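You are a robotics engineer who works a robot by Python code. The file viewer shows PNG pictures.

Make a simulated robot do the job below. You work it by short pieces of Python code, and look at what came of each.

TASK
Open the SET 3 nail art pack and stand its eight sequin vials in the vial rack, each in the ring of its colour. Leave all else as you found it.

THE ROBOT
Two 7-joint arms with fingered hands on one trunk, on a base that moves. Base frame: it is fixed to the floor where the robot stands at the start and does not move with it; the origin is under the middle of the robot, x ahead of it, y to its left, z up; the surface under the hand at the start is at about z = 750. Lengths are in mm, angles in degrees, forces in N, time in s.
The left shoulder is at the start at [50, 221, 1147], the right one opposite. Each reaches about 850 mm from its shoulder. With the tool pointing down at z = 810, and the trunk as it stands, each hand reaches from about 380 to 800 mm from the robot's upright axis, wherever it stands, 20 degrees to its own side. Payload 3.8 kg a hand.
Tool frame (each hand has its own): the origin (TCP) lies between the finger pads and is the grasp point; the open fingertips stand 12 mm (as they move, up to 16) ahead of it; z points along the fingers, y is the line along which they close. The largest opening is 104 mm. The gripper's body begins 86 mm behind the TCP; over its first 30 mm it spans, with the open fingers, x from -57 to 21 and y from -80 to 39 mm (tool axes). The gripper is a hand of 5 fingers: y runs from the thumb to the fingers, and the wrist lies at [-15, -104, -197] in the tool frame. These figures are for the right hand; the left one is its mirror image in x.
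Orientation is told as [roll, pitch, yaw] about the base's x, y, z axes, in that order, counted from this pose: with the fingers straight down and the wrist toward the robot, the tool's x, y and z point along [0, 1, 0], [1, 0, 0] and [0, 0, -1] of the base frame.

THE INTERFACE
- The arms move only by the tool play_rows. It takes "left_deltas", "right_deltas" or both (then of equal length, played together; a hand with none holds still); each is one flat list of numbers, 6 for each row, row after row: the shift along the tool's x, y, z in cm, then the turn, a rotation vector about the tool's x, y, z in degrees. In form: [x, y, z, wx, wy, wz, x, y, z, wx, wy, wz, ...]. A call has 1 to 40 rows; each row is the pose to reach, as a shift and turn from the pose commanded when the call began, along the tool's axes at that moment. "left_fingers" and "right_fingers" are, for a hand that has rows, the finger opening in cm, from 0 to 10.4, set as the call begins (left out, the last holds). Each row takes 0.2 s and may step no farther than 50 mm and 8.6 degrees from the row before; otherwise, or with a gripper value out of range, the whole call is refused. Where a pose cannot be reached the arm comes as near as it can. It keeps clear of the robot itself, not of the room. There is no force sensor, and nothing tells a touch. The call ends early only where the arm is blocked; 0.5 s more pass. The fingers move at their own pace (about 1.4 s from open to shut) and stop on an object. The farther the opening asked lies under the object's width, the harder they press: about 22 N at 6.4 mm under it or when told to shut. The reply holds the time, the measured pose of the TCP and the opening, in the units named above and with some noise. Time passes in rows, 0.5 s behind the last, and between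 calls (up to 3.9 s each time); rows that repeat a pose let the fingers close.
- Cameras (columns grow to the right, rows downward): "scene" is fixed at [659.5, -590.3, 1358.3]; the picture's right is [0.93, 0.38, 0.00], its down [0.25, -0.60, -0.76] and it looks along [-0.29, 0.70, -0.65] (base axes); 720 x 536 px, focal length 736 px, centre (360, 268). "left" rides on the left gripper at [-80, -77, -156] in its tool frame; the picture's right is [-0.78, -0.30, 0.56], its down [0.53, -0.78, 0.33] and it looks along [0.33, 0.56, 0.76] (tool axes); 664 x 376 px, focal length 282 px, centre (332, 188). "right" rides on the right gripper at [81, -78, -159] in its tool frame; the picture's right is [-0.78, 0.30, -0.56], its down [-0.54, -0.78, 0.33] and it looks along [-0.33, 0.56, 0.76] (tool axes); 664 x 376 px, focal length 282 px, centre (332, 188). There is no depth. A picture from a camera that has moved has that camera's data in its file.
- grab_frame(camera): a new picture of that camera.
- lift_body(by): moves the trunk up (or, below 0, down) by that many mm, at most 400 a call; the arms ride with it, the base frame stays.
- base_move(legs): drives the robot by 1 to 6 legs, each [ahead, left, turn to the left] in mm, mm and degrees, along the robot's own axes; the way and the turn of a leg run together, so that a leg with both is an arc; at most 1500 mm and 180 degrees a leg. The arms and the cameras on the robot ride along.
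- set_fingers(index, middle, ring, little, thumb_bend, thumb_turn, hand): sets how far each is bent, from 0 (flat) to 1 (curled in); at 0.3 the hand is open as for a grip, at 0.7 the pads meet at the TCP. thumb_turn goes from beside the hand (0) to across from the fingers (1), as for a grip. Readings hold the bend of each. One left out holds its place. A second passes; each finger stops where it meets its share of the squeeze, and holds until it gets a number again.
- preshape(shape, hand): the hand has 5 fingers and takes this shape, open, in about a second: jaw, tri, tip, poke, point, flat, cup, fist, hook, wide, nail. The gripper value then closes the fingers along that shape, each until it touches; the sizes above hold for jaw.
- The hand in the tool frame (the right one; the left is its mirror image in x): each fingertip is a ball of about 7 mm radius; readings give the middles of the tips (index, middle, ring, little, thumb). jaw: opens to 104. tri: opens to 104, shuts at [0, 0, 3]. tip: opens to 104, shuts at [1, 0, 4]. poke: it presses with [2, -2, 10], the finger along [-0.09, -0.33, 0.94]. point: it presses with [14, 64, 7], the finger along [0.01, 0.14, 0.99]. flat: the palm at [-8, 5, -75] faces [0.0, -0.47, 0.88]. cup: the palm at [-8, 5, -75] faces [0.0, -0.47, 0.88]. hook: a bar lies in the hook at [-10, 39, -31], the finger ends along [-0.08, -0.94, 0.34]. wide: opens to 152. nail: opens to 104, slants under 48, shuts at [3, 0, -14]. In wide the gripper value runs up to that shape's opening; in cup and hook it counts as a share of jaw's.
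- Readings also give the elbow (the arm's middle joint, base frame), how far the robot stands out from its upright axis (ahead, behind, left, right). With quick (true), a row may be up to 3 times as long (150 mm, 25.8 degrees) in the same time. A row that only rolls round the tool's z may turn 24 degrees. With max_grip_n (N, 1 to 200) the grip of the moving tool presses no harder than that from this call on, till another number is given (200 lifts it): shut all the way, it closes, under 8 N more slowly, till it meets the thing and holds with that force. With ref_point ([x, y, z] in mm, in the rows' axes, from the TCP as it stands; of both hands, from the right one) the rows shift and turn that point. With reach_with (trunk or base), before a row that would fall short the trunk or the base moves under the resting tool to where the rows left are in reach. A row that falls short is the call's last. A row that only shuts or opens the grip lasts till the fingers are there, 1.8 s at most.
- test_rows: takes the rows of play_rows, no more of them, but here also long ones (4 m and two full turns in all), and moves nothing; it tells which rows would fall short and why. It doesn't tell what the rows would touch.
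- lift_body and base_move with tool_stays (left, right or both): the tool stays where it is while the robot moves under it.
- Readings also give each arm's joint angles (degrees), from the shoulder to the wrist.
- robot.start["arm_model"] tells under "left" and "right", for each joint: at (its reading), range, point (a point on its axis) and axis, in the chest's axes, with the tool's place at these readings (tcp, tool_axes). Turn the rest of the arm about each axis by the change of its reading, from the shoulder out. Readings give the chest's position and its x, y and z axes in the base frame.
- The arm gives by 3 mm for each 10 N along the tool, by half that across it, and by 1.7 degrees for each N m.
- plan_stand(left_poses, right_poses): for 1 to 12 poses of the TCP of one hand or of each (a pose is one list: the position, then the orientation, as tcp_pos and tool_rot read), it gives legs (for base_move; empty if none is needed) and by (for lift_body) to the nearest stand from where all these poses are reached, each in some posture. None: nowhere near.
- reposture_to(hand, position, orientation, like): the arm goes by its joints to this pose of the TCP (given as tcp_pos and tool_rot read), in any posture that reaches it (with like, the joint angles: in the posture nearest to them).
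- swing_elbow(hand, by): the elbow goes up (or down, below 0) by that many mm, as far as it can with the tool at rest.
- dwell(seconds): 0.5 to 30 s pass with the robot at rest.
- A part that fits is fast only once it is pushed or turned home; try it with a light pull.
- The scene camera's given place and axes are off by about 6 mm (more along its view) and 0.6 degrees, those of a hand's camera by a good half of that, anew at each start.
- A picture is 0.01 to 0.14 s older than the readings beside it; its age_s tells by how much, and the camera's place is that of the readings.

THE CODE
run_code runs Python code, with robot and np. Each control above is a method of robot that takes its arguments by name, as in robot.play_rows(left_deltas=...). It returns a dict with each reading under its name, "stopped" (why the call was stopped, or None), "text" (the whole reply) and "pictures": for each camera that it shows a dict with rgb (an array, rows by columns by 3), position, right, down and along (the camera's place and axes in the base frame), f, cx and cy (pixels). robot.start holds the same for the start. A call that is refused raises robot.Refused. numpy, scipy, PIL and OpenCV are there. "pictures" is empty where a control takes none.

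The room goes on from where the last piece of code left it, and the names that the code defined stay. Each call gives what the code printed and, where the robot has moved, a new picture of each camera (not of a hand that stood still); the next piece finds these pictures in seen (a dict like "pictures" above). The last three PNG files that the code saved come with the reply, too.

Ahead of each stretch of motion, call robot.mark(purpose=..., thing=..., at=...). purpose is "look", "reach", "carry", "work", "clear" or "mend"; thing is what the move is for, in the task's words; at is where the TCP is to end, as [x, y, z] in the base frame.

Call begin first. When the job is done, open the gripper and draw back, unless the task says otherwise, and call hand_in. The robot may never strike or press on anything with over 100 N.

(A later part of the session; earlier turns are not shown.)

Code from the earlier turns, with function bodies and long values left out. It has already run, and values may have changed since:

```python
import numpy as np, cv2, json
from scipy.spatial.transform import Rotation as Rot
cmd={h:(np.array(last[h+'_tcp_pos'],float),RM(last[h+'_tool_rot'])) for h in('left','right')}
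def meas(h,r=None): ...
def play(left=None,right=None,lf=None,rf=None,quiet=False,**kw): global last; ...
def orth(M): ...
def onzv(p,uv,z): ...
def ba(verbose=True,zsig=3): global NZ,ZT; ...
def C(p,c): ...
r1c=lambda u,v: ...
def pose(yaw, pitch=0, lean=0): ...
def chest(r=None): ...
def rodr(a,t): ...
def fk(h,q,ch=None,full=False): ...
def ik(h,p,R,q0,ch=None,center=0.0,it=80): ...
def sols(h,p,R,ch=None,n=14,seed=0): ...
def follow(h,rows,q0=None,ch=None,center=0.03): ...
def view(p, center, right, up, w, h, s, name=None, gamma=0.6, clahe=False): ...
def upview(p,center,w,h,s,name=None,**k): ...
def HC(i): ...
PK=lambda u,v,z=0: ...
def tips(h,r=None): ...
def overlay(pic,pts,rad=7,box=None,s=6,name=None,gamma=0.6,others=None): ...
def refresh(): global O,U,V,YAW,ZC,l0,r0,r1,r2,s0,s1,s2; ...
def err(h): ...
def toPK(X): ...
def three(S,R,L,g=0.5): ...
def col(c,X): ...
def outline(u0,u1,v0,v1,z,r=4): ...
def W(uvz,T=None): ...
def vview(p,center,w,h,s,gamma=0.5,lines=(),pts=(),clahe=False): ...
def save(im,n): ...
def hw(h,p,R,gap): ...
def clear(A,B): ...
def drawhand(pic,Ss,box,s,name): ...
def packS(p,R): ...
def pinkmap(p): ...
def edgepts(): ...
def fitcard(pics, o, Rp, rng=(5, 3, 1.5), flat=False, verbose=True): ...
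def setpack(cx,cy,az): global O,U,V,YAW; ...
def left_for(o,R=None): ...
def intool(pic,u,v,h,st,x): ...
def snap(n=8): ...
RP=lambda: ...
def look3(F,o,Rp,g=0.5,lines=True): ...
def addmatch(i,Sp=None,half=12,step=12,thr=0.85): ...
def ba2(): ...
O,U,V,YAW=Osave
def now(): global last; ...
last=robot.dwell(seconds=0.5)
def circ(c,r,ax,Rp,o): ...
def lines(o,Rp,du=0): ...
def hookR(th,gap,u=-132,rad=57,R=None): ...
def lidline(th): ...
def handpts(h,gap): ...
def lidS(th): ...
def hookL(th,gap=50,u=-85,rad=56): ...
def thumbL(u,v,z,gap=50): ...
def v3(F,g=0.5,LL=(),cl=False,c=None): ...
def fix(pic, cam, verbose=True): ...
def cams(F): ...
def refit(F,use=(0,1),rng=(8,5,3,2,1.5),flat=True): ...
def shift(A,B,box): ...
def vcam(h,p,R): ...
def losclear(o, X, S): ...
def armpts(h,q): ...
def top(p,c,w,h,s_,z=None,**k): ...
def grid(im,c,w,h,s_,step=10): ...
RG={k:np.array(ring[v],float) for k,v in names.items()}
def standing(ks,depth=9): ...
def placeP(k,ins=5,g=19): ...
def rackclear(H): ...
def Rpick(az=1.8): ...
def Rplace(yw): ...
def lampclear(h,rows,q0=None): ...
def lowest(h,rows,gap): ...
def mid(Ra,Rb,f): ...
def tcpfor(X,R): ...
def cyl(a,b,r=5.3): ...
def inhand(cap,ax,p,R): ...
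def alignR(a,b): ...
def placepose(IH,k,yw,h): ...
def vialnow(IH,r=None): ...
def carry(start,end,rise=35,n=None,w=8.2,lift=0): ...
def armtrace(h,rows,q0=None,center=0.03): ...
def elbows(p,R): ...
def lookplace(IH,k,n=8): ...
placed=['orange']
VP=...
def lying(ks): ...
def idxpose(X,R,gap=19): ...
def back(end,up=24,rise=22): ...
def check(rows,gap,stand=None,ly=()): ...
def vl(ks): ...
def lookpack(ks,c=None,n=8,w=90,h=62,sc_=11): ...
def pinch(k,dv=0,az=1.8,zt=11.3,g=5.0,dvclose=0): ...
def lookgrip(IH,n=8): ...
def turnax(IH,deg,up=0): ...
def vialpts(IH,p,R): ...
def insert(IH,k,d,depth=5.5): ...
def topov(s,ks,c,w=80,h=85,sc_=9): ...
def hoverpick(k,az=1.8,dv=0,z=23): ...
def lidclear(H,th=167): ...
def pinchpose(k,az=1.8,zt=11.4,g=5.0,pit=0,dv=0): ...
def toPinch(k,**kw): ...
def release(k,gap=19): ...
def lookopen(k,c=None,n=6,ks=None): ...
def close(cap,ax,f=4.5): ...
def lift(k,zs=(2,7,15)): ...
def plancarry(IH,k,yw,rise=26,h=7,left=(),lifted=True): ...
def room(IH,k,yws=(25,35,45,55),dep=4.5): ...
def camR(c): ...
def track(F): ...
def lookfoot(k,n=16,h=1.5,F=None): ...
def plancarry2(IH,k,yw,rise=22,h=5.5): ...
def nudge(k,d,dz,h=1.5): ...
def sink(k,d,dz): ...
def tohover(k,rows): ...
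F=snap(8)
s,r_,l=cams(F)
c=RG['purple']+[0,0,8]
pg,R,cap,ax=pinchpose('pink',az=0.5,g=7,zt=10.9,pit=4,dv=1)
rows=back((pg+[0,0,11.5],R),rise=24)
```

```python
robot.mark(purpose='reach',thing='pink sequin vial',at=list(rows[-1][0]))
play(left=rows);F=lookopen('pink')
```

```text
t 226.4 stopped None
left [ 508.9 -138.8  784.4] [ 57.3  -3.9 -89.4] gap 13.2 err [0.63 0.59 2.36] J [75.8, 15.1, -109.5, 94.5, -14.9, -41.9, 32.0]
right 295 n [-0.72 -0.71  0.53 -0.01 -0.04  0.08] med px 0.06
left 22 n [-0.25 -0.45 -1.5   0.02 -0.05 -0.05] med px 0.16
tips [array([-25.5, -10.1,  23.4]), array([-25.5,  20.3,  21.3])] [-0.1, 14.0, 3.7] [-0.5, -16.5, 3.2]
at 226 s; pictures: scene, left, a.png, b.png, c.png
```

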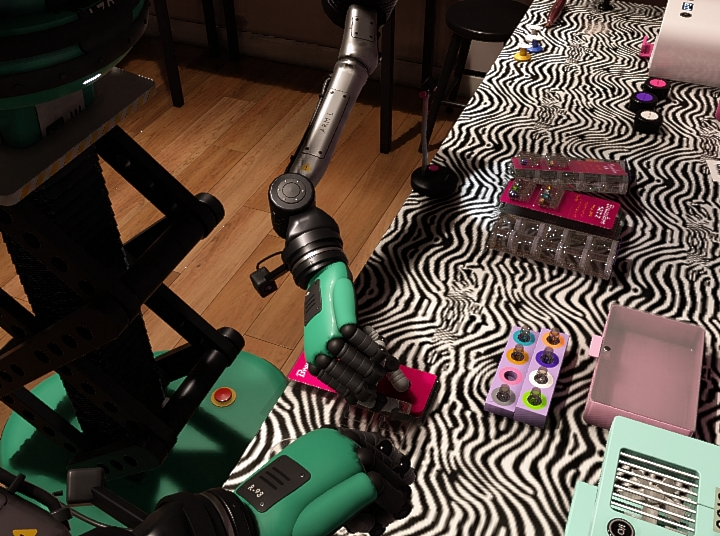

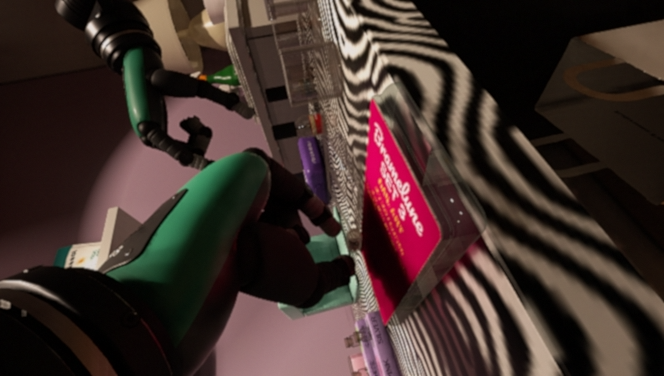

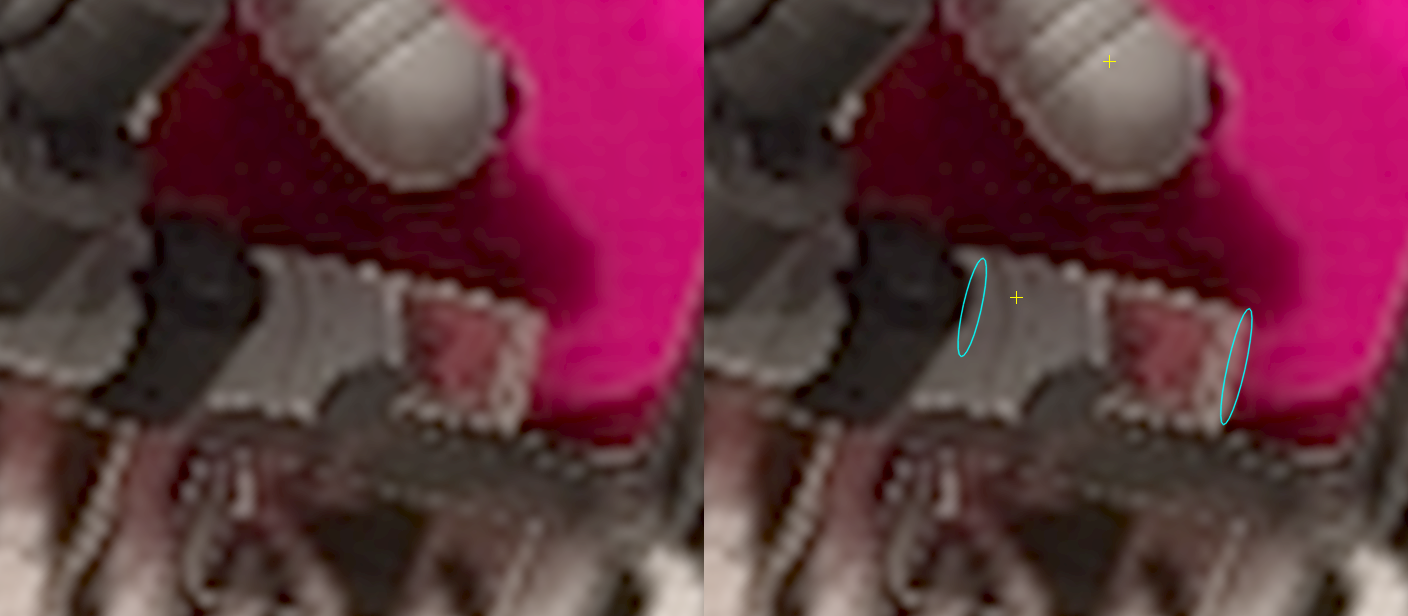

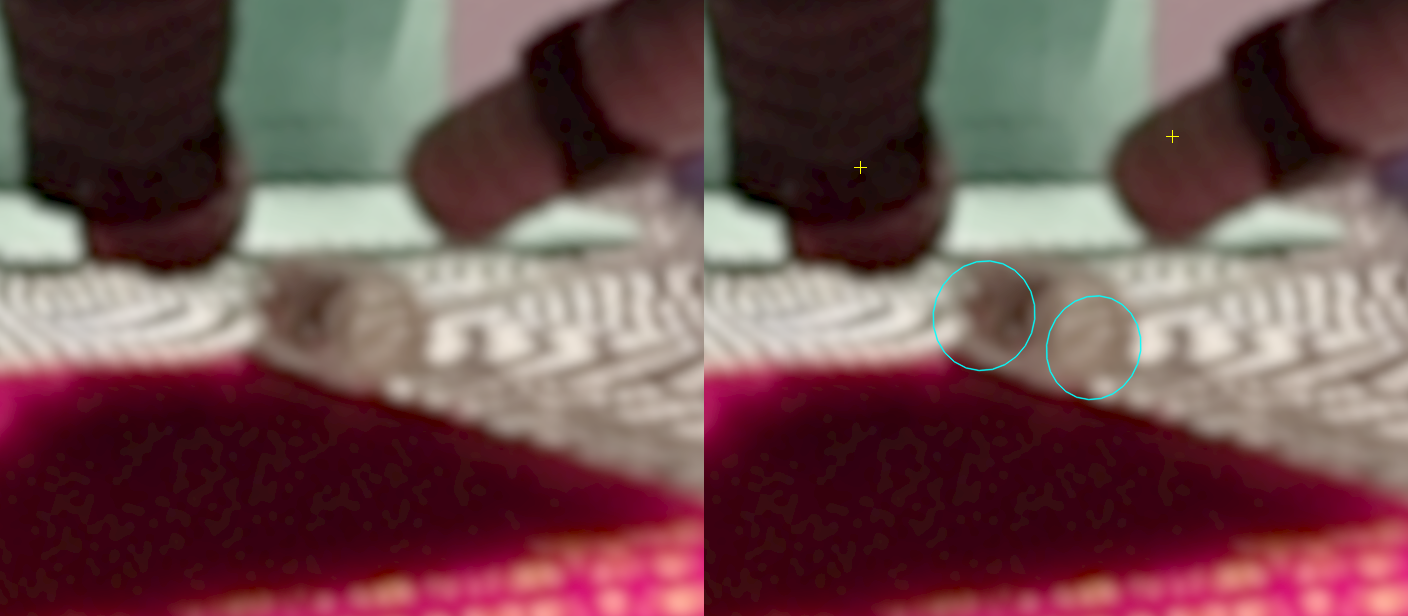

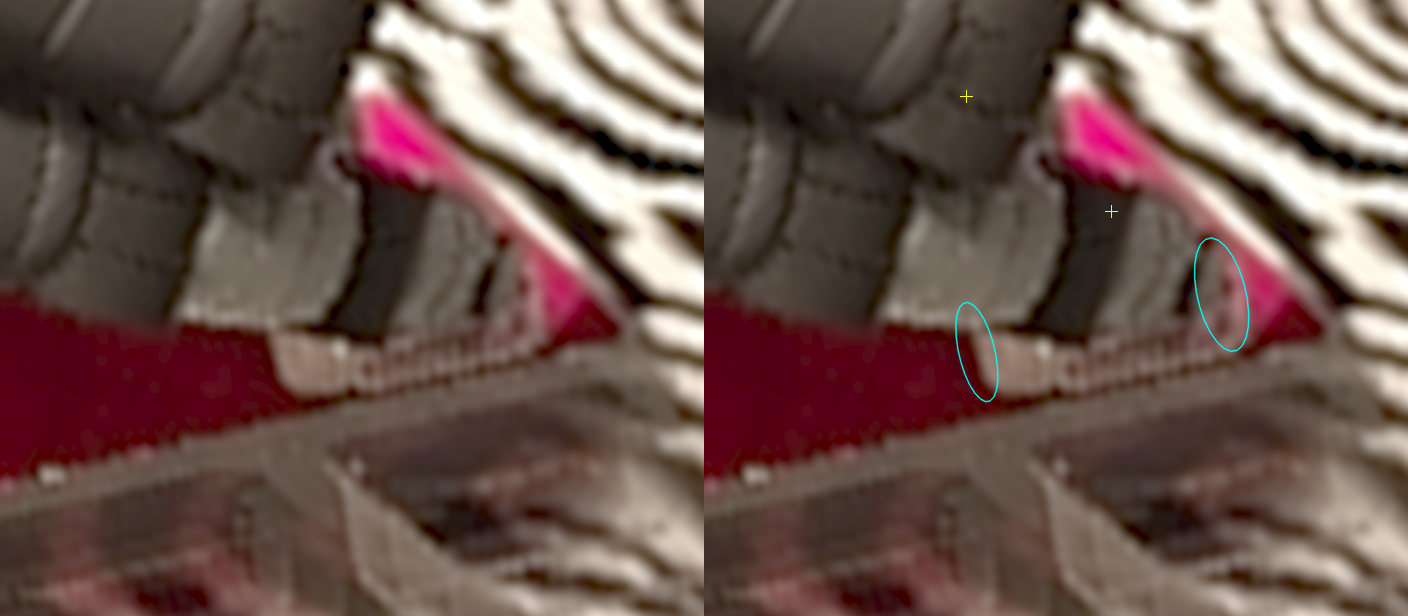

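```python
p0,R0c=cmd['left']
rows=[(p0+dv*V+du*U+[0,0,-dz],R0c) for du,dv,dz in((-0.2,-0.3,4),(-0.4,0,8),(-0.4,1.8,10.2),(-0.4,3.3,11.2))]
robot.mark(purpose='reach',thing='pink sequin vial',at=list(rows[-1][0]))
play(left=rows);VP['pink']=(-33.2,4.5);F=lookopen('pink')
```

```text
t 227.7 stopped None
left [ 508.1 -137.4  771.5] [ 57.2  -4.  -89.4] gap 13.1 err [ 0.33 -1.3   0.66] J [74.3, 15.4, -109.4, 93.7, -17.0, -41.3, 32.8]
right 300 n [-0.79 -0.66  0.5  -0.02 -0.05  0.07] med px 0.06
left 13 n [-0.24  0.07 -1.17  0.04 -0.02 -0.06] med px 0.13
tips [array([-26.3,  -8.7,  10.6]), array([-25.4,  21.4,  10.4])] [-0.1, 14.0, 3.7] [1.7, -16.0, 2.9]
at 228 s; pictures: scene, left, a.png, b.png, c.png
```

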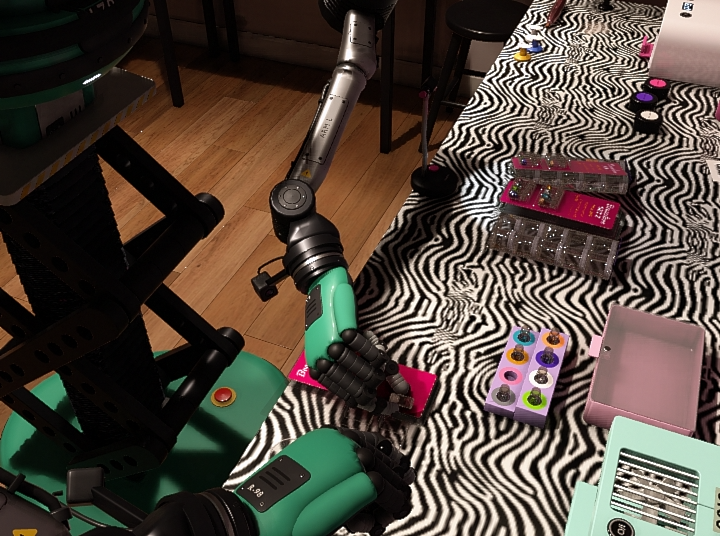

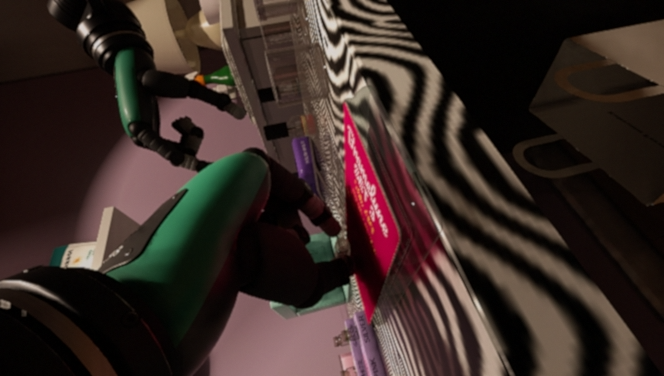

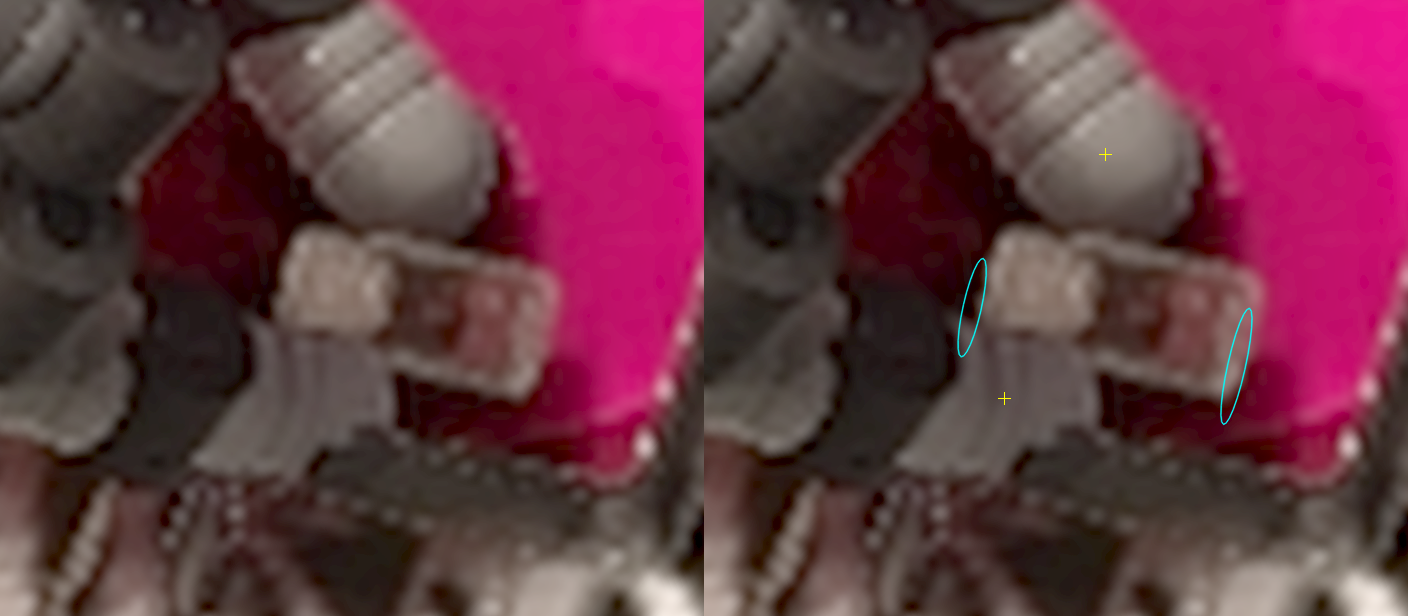

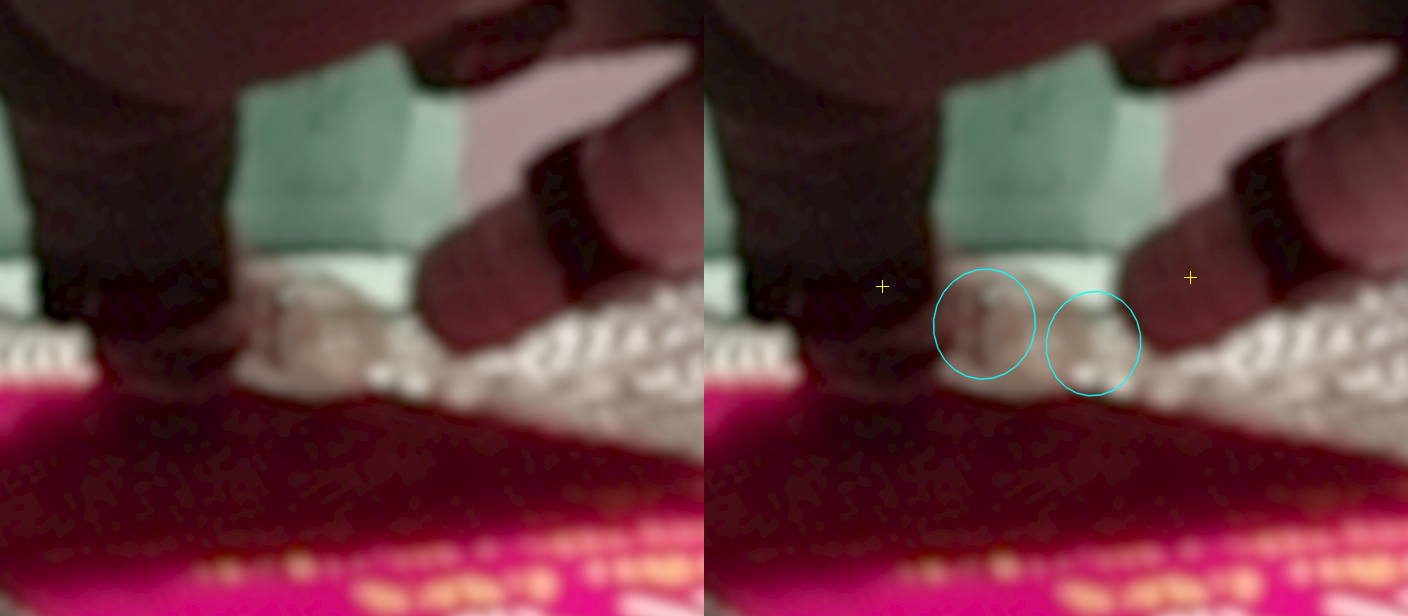

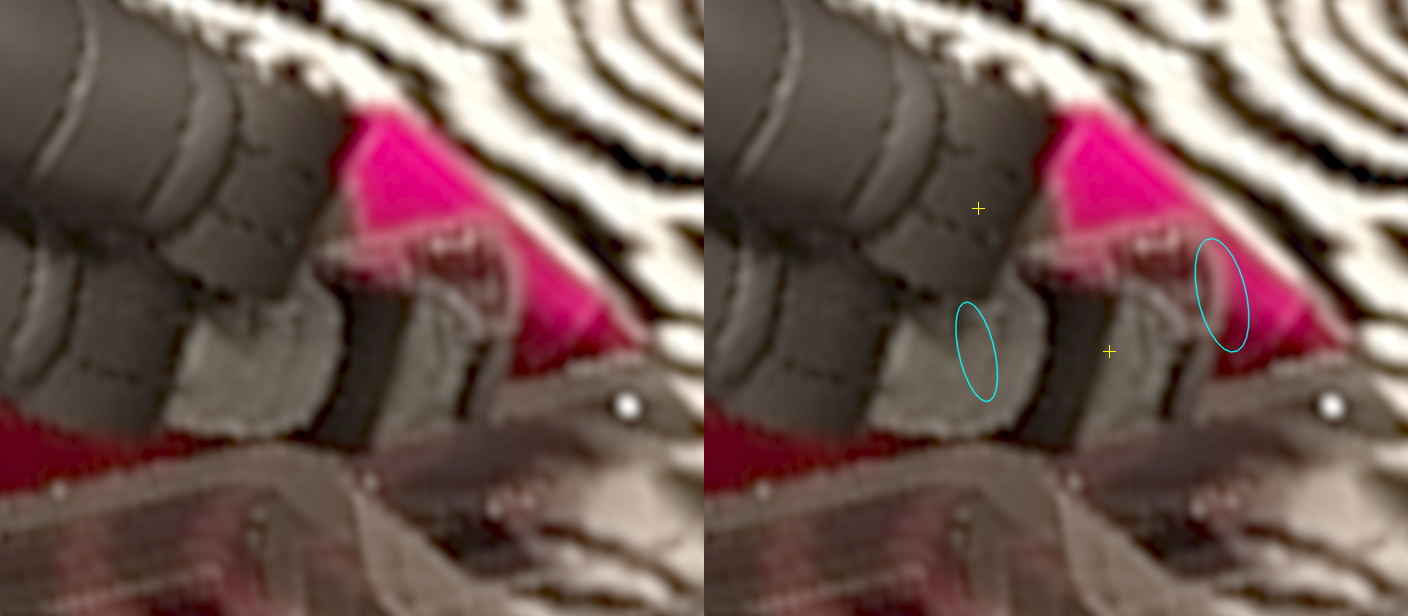

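```python
p0,R0c=cmd['left'];piv=PK(-26,14,10)
Q=Rot.from_rotvec(np.radians(4)*U).as_matrix()
p1=piv+Q@(p0-piv)+3.2*V+0.5*U;R1=Q@R0c
print(p0.round(1),p1.round(1))
robot.mark(purpose='reach',thing='pink sequin vial',at=list(p1))
play(left=[(p1,R1)]);VP['pink']=(-32.4,8.5);F=lookopen('pink')
```

```text
[ 507.8 -136.1  770.8] [ 508.2 -132.9  770.3]
t 228.7 stopped None
left [ 509.8 -133.   771.4] [ 57.   -0.4 -89.6] gap 13.6 err [ 1.63 -0.06  1.06] J [76.7, 14.3, -111.0, 93.9, -11.3, -42.7, 28.8]
right 307 n [-0.76 -0.66  0.49 -0.02 -0.05  0.08] med px 0.06
left 22 n [-0.13 -0.6  -0.4   0.09 -0.01 -0.06] med px 0.13
tips [array([-24.9,  -4.9,   9.9]), array([-24.2,  25.5,   9.2])] [-0.1, 14.6, 3.2] [-0.5, -15.8, 3.4]
at 229 s; pictures: scene, left, a.png, b.png, c.png
```

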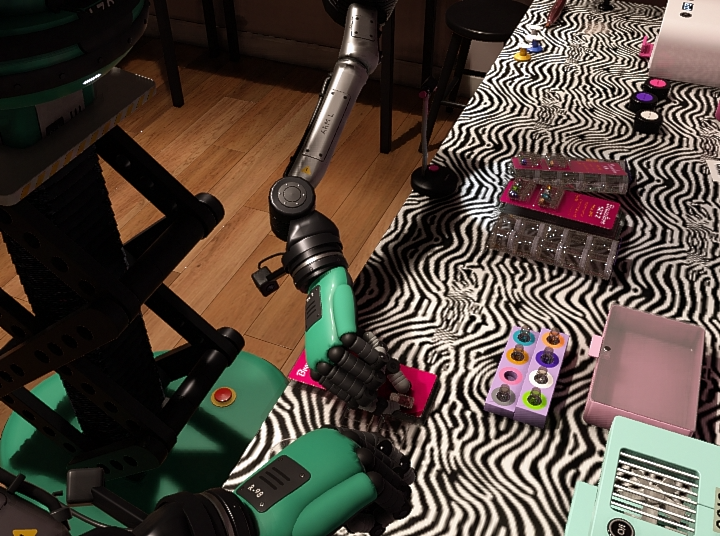

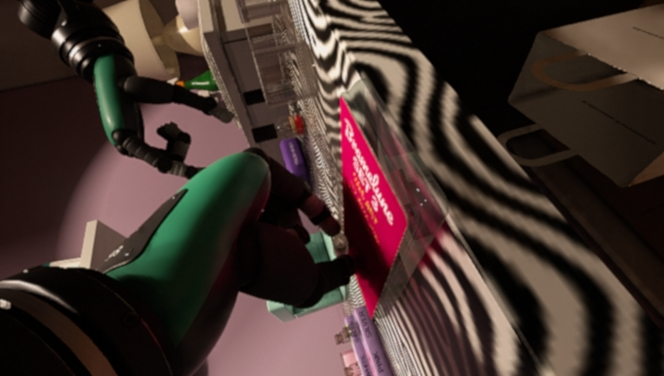

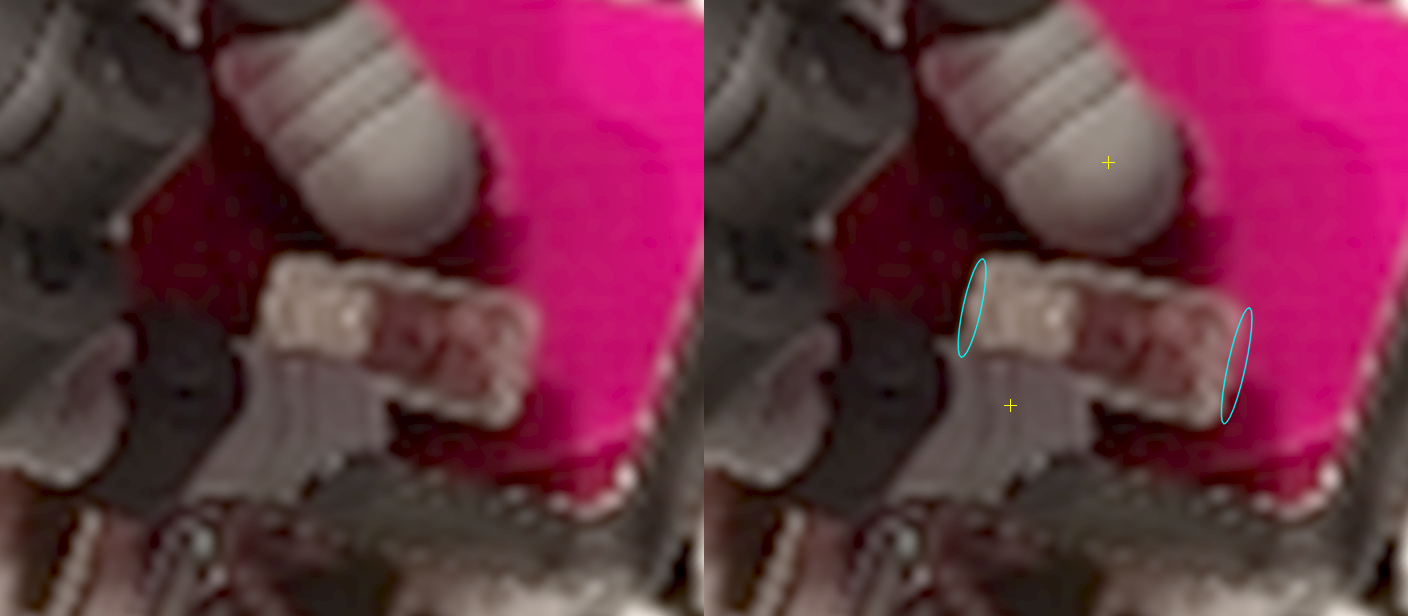

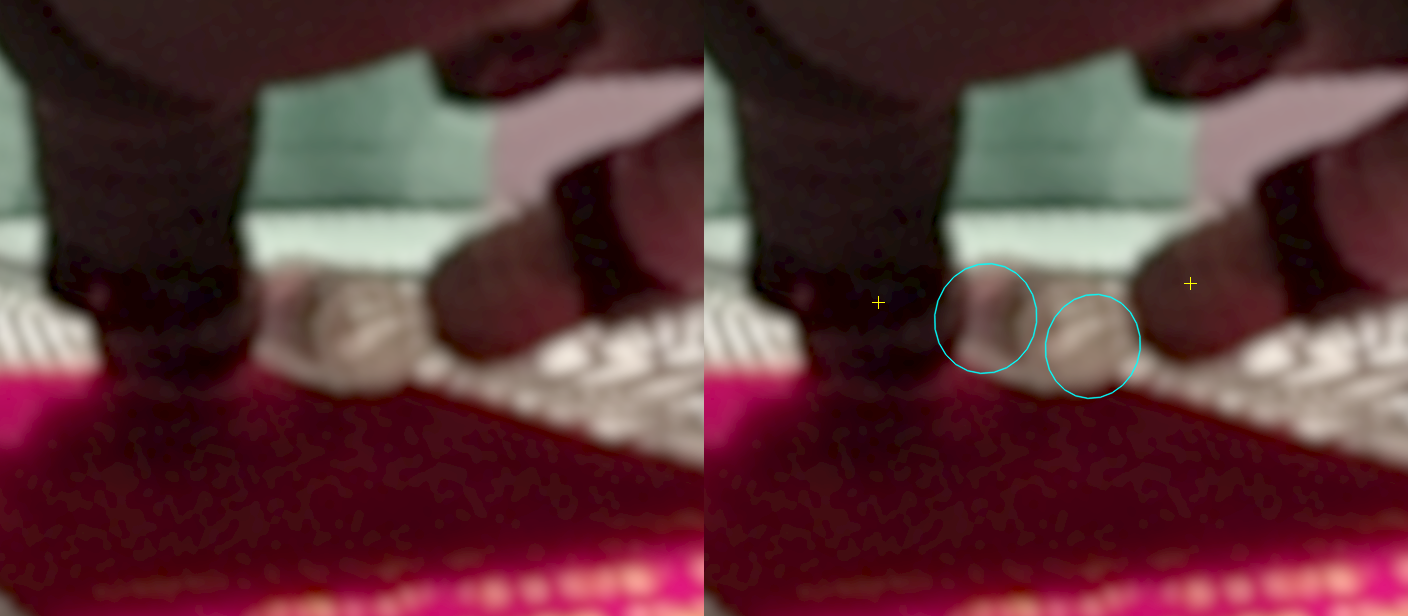

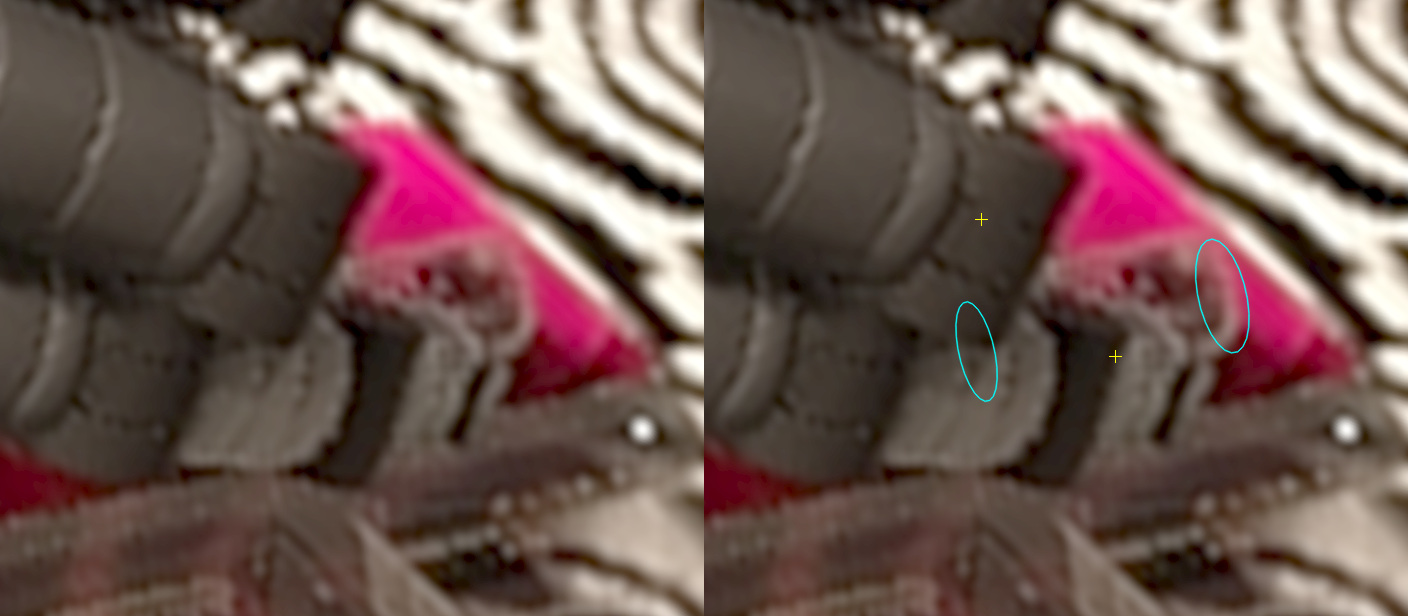

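```python
p0,R0c=cmd['left']
robot.mark(purpose='reach',thing='pink sequin vial',at=list(p0))
play(left=[(p0-0.4*U+[0,0,-0.3],R0c)],lf=0,max_grip_n=4.5)
T=tips('left')[[0,4]];print('tips',[toPK(t).round(1) for t in T],'apart',np.linalg.norm(T[0]-T[1]).round(1))
a=np.radians(1);p,Rm=meas('left');IH=inhand(PK(-32.8,9,5.6),np.array([np.cos(a),np.sin(a),0]),p,Rm);ft=np.array(last['left_fingertips']);IH['cap'][1]=(ft[0,1]+ft[4,1])/2+0.45-6.5*IH['ax'][1];print(IH)
if np.linalg.norm(T[0]-T[1])>18:
    lift('pink')
F=lookgrip(IH)
```

```text
t 229.9 stopped None
left [ 508.3 -133.4  772. ] [ 57.   -0.2 -89.5] gap 0.1 err [ 0.53 -0.45  1.96] J [76.9, 14.2, -111.1, 94.1, -10.7, -43.0, 28.3]
tips [array([-25. ,  -2.5,   8.6]), array([-25.1,  18.7,   9.7])] apart 21.2
{'cap': array([-7.73,  1.81,  0.17]), 'ax': array([ 0.54, -0.01,  0.84])}
t 231.0 stopped None
left [ 507.7 -132.9  785.4] [ 56.8   0.1 -89.6] gap 0.1 err [-0.07  0.05  0.36] J [78.5, 14.8, -110.6, 96.1, -8.2, -43.7, 26.9]
[-0.5, 11.0, 4.8] [-0.2, -9.3, 4.2]
right 310 n [-0.79 -0.62  0.5  -0.01 -0.05  0.08] med px 0.06
left 61 n [-0.48  0.22  0.95 -0.02  0.01  0.02] med px 0.14
at 231 s; pictures: scene, left, a.png, b.png, c.png
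```

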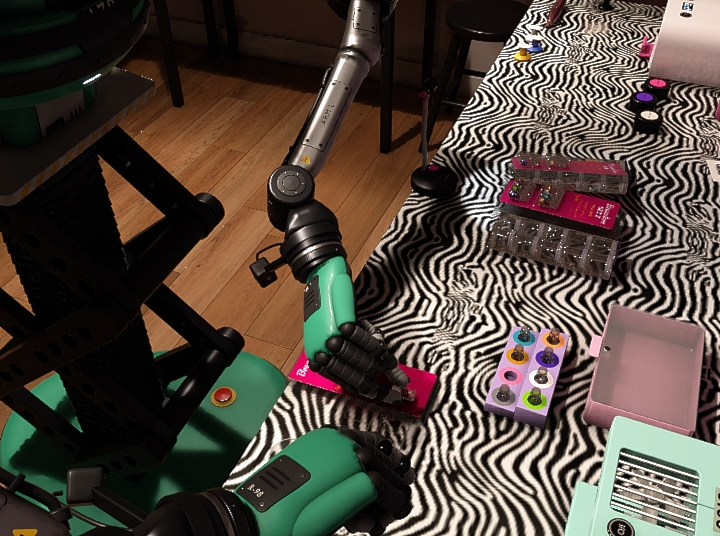

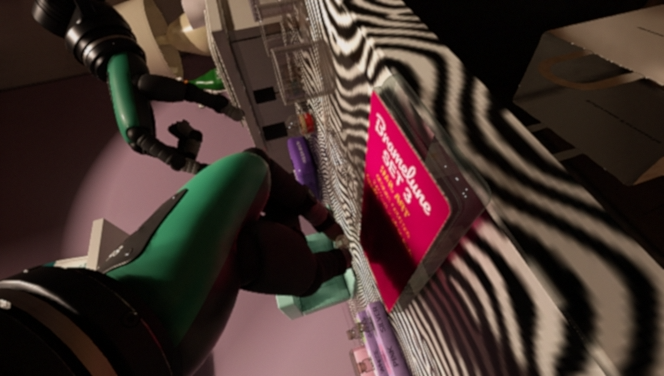

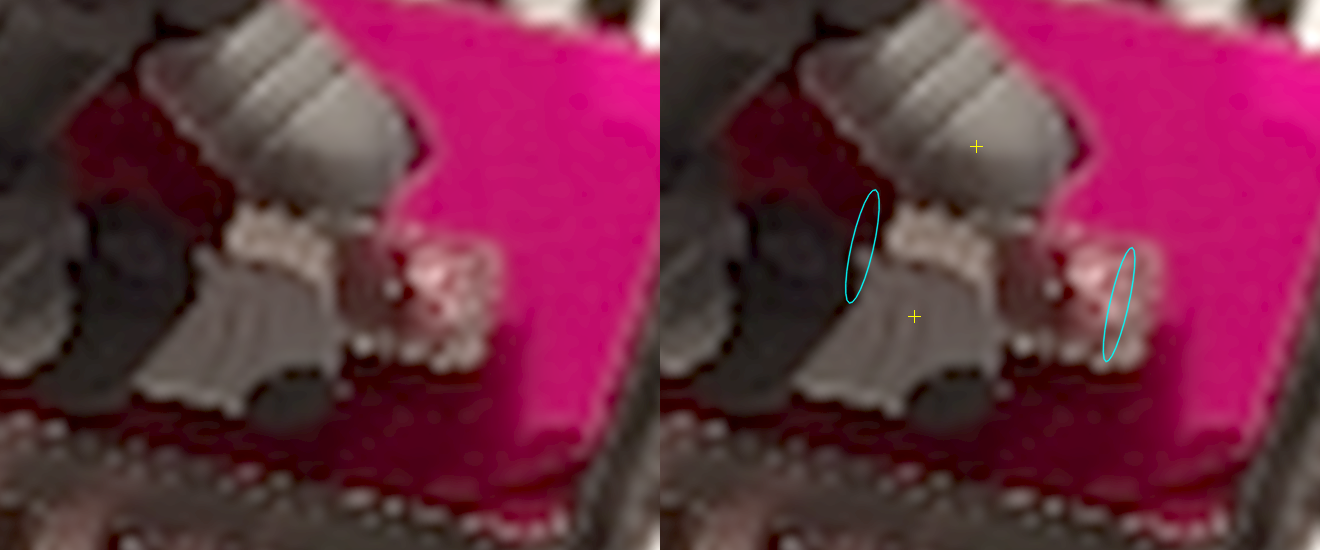

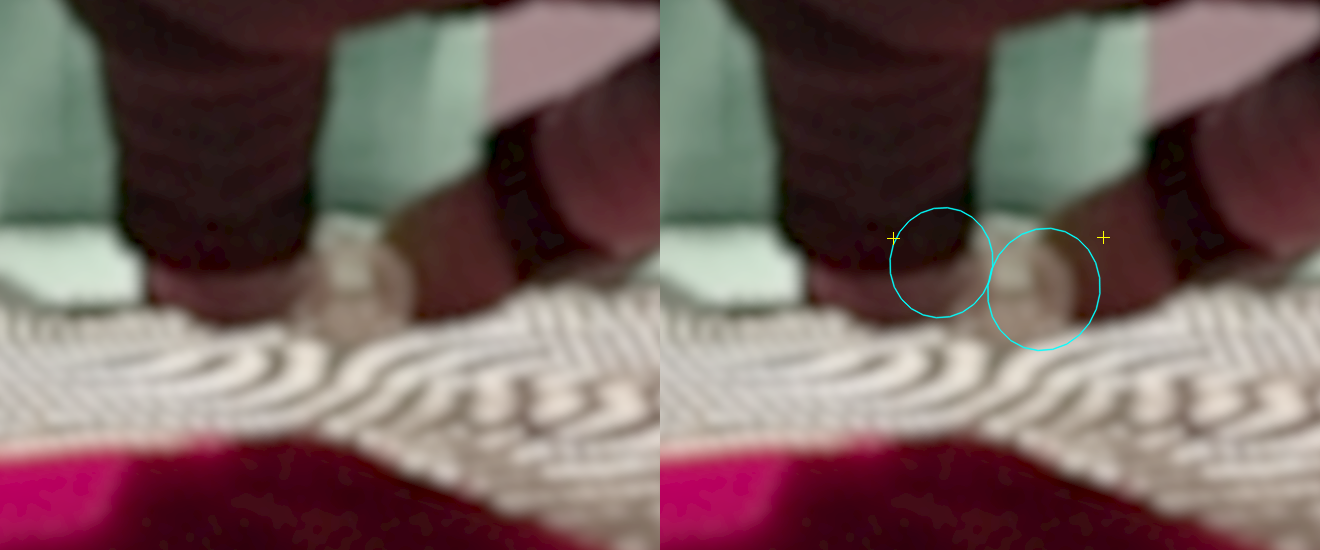

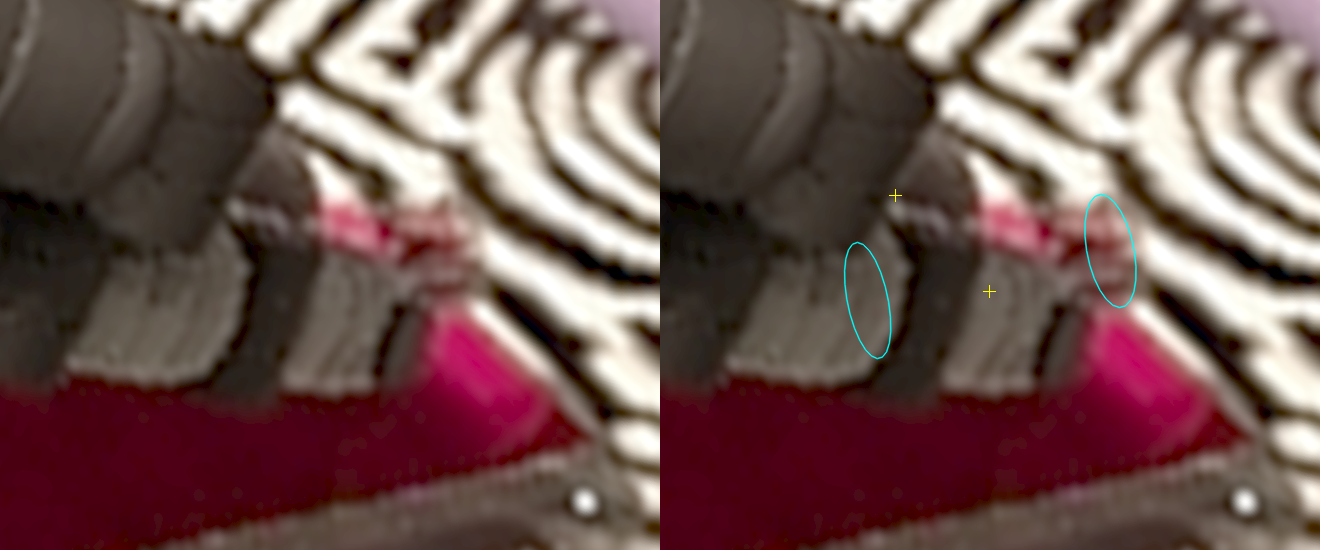

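```python
IH['cap']=IH['cap']+2.0*IH['ax']+np.array([0.4,-0.4,-0.25])
del VP['pink']
room(IH,'pink',(28,34,38,42,46,52),dep=5)
rows,ok=plancarry2(IH,'pink',40);print(ok)
```

```text
pink 28 [(np.float64(4.0), np.float64(6.7)), (np.float64(0.8), np.float64(4.7))]
pink 34 [(np.float64(4.8), np.float64(5.0)), (np.float64(1.7), np.float64(5.6))]
pink 38 [(np.float64(5.4), np.float64(4.0)), (np.float64(2.3), np.float64(4.3))]
pink 42 [(np.float64(6.0), np.float64(3.0)), (np.float64(3.0), np.float64(3.0))]
pink 46 [(np.float64(6.6), np.float64(2.2)), (np.float64(3.8), np.float64(1.9))]
pink 52 [(np.float64(7.0), np.float64(1.1)), (np.float64(5.0), np.float64(0.4))]
n 22 lamp 119 standing [93, 92, 89, 84, 78, 70, 61, 53, 45, 38, 34, 31, 30, 30, 27, 23, 21, 19, 18, 15, 11, 10]
low [32, 35, 38, 40, 43, 45, 46, 48, 49, 50, 51, 51, 51, 51, 51, 50, 49, 48, 46, 42, 36, 33]
every row is in reach
vial-standing [84, 81, 76, 71, 64, 57, 50, 42, 35, 29, 25, 22, 21, 21, 22, 22, 20, 20, 19, 18, 18, 18]
vial-rack [30, 33, 36, 39, 41, 43, 44, 44, 39, 35, 32, 30, 28, 27, 25, 22, 19, 17, 16, 12, 6, 3]
True
at 231 s; pictures: scene
```

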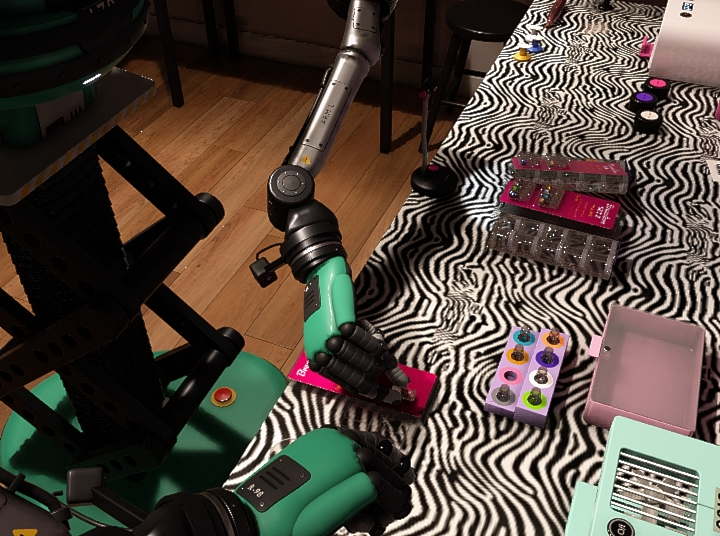

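```python
F=tohover('pink',rows)
```

```text
t 235.7 stopped None
left [607.8 -55.3 792.7] [-32.9  -0.4  40.1] gap 0.1 err [0.39 1.23 0.7 ] J [47.2, 6.1, -57.9, 80.3, -6.5, -73.4, 109.9]
right 462 n [-0.75 -0.62  0.41 -0.02 -0.06  0.07] med px 0.06
left 194 n [ 0.11 -0.14  0.45 -0.01  0.03 -0.02] med px 0.08
cap [612.79 -59.09 794.76] bottom [612.73 -59.08 770.46] rel ring [0.04 0.65 6.19] elbow [246.1, 225.1, 927.6]
at 236 s; pictures: scene, left, b.png, c.png, a.png
```

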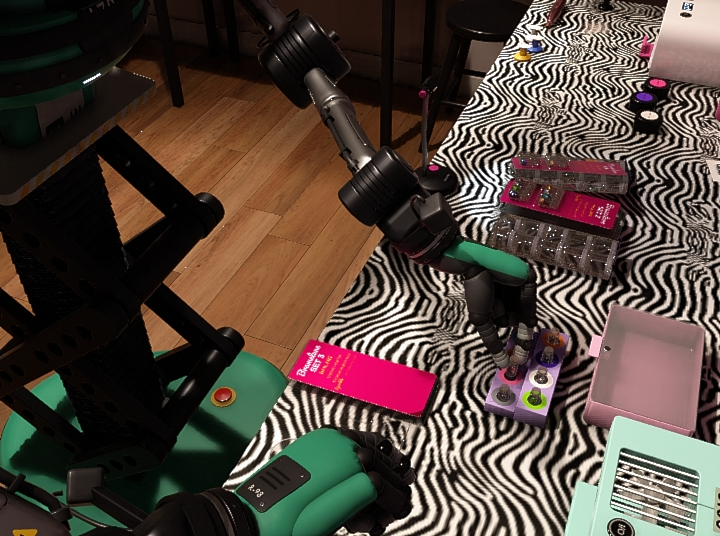

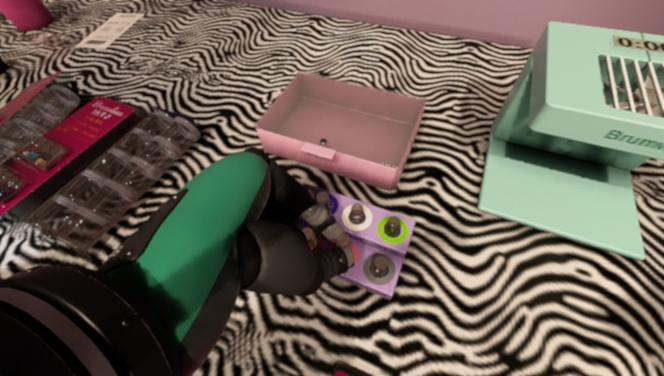

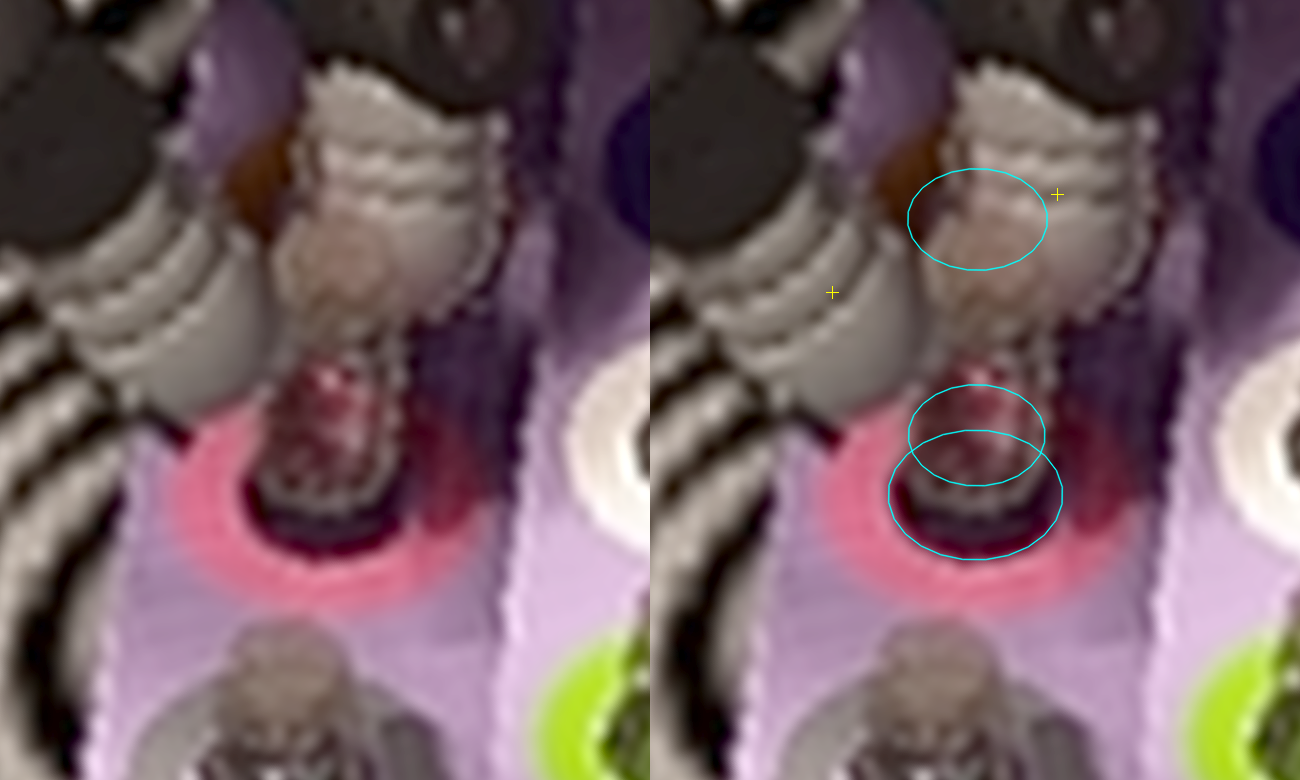

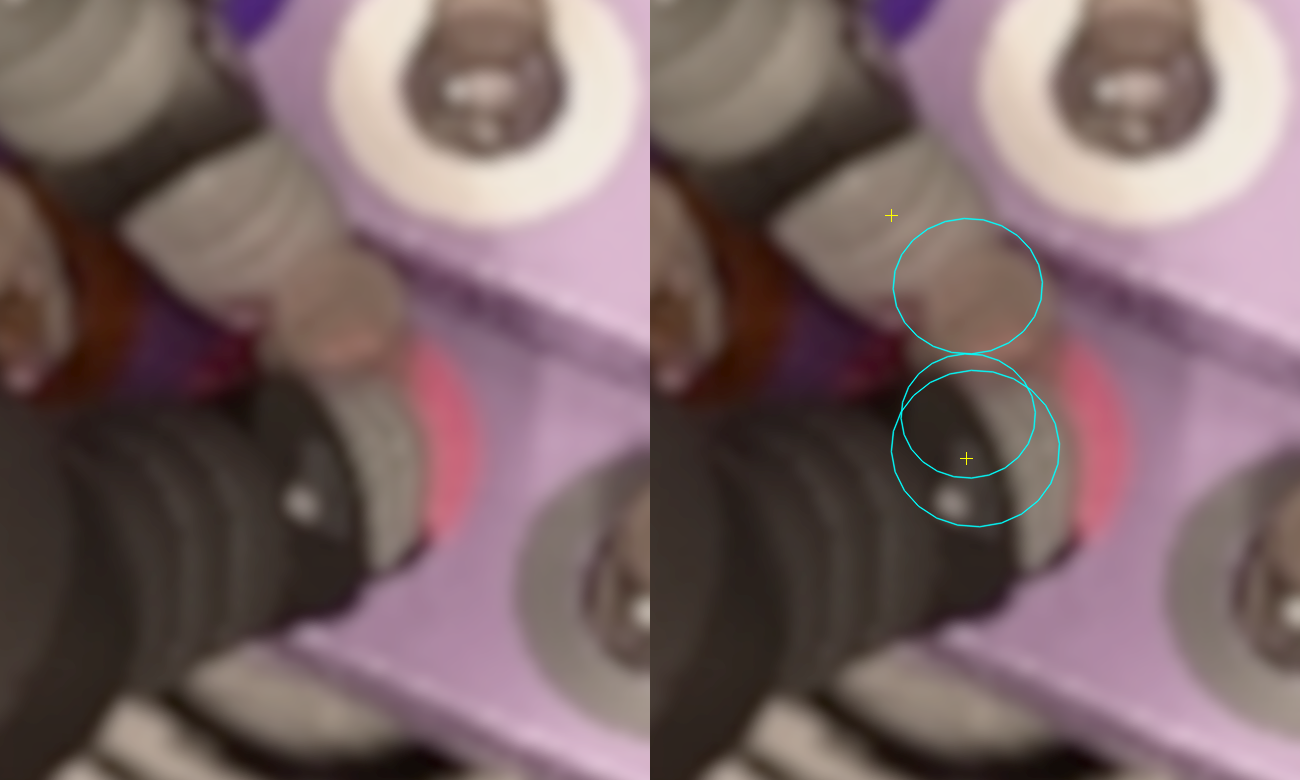

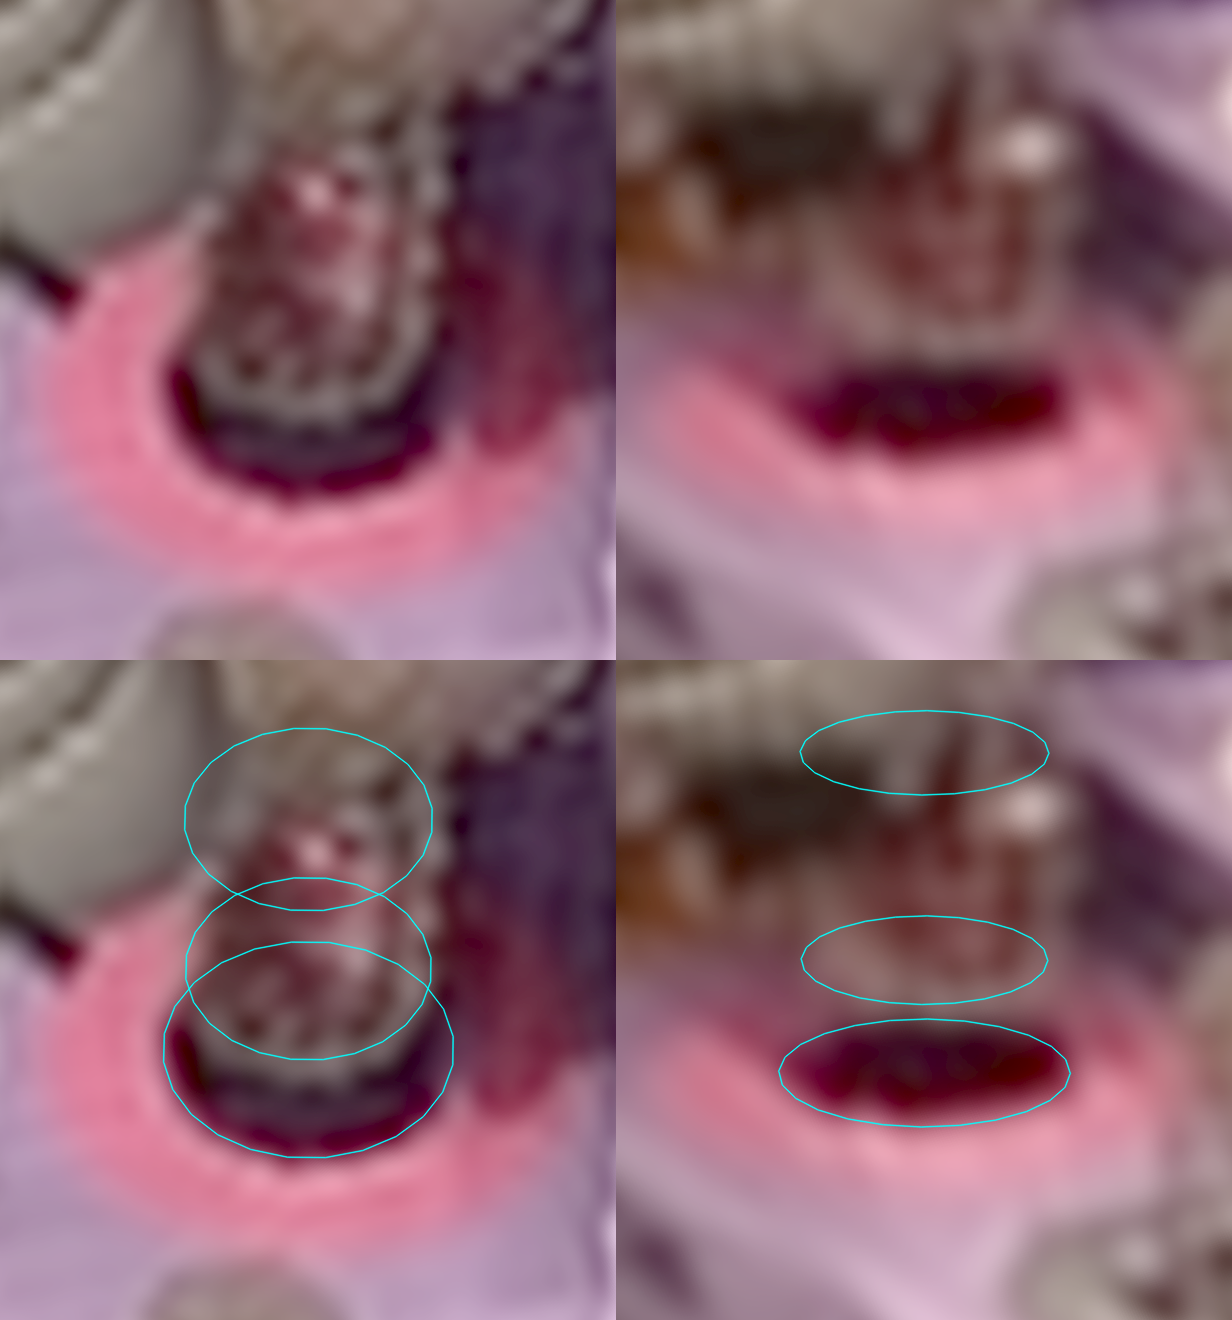

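```python
F=nudge('pink',(-0.05,0.75),3.4)
```

```text
t 236.5 stopped None
left [608.2 -55.1 788.7] [-32.9  -0.4  40.1] gap 0.1 err [0.84 0.68 0.1 ] J [47.0, 6.1, -58.0, 79.9, -6.7, -72.9, 110.1]
right 454 n [-0.75 -0.59  0.41 -0.02 -0.06  0.07] med px 0.06
left 201 n [-0.76 -0.01  0.16 -0.02  0.04  0.04] med px 0.07
at 237 s; pictures: scene, left, a.png
```

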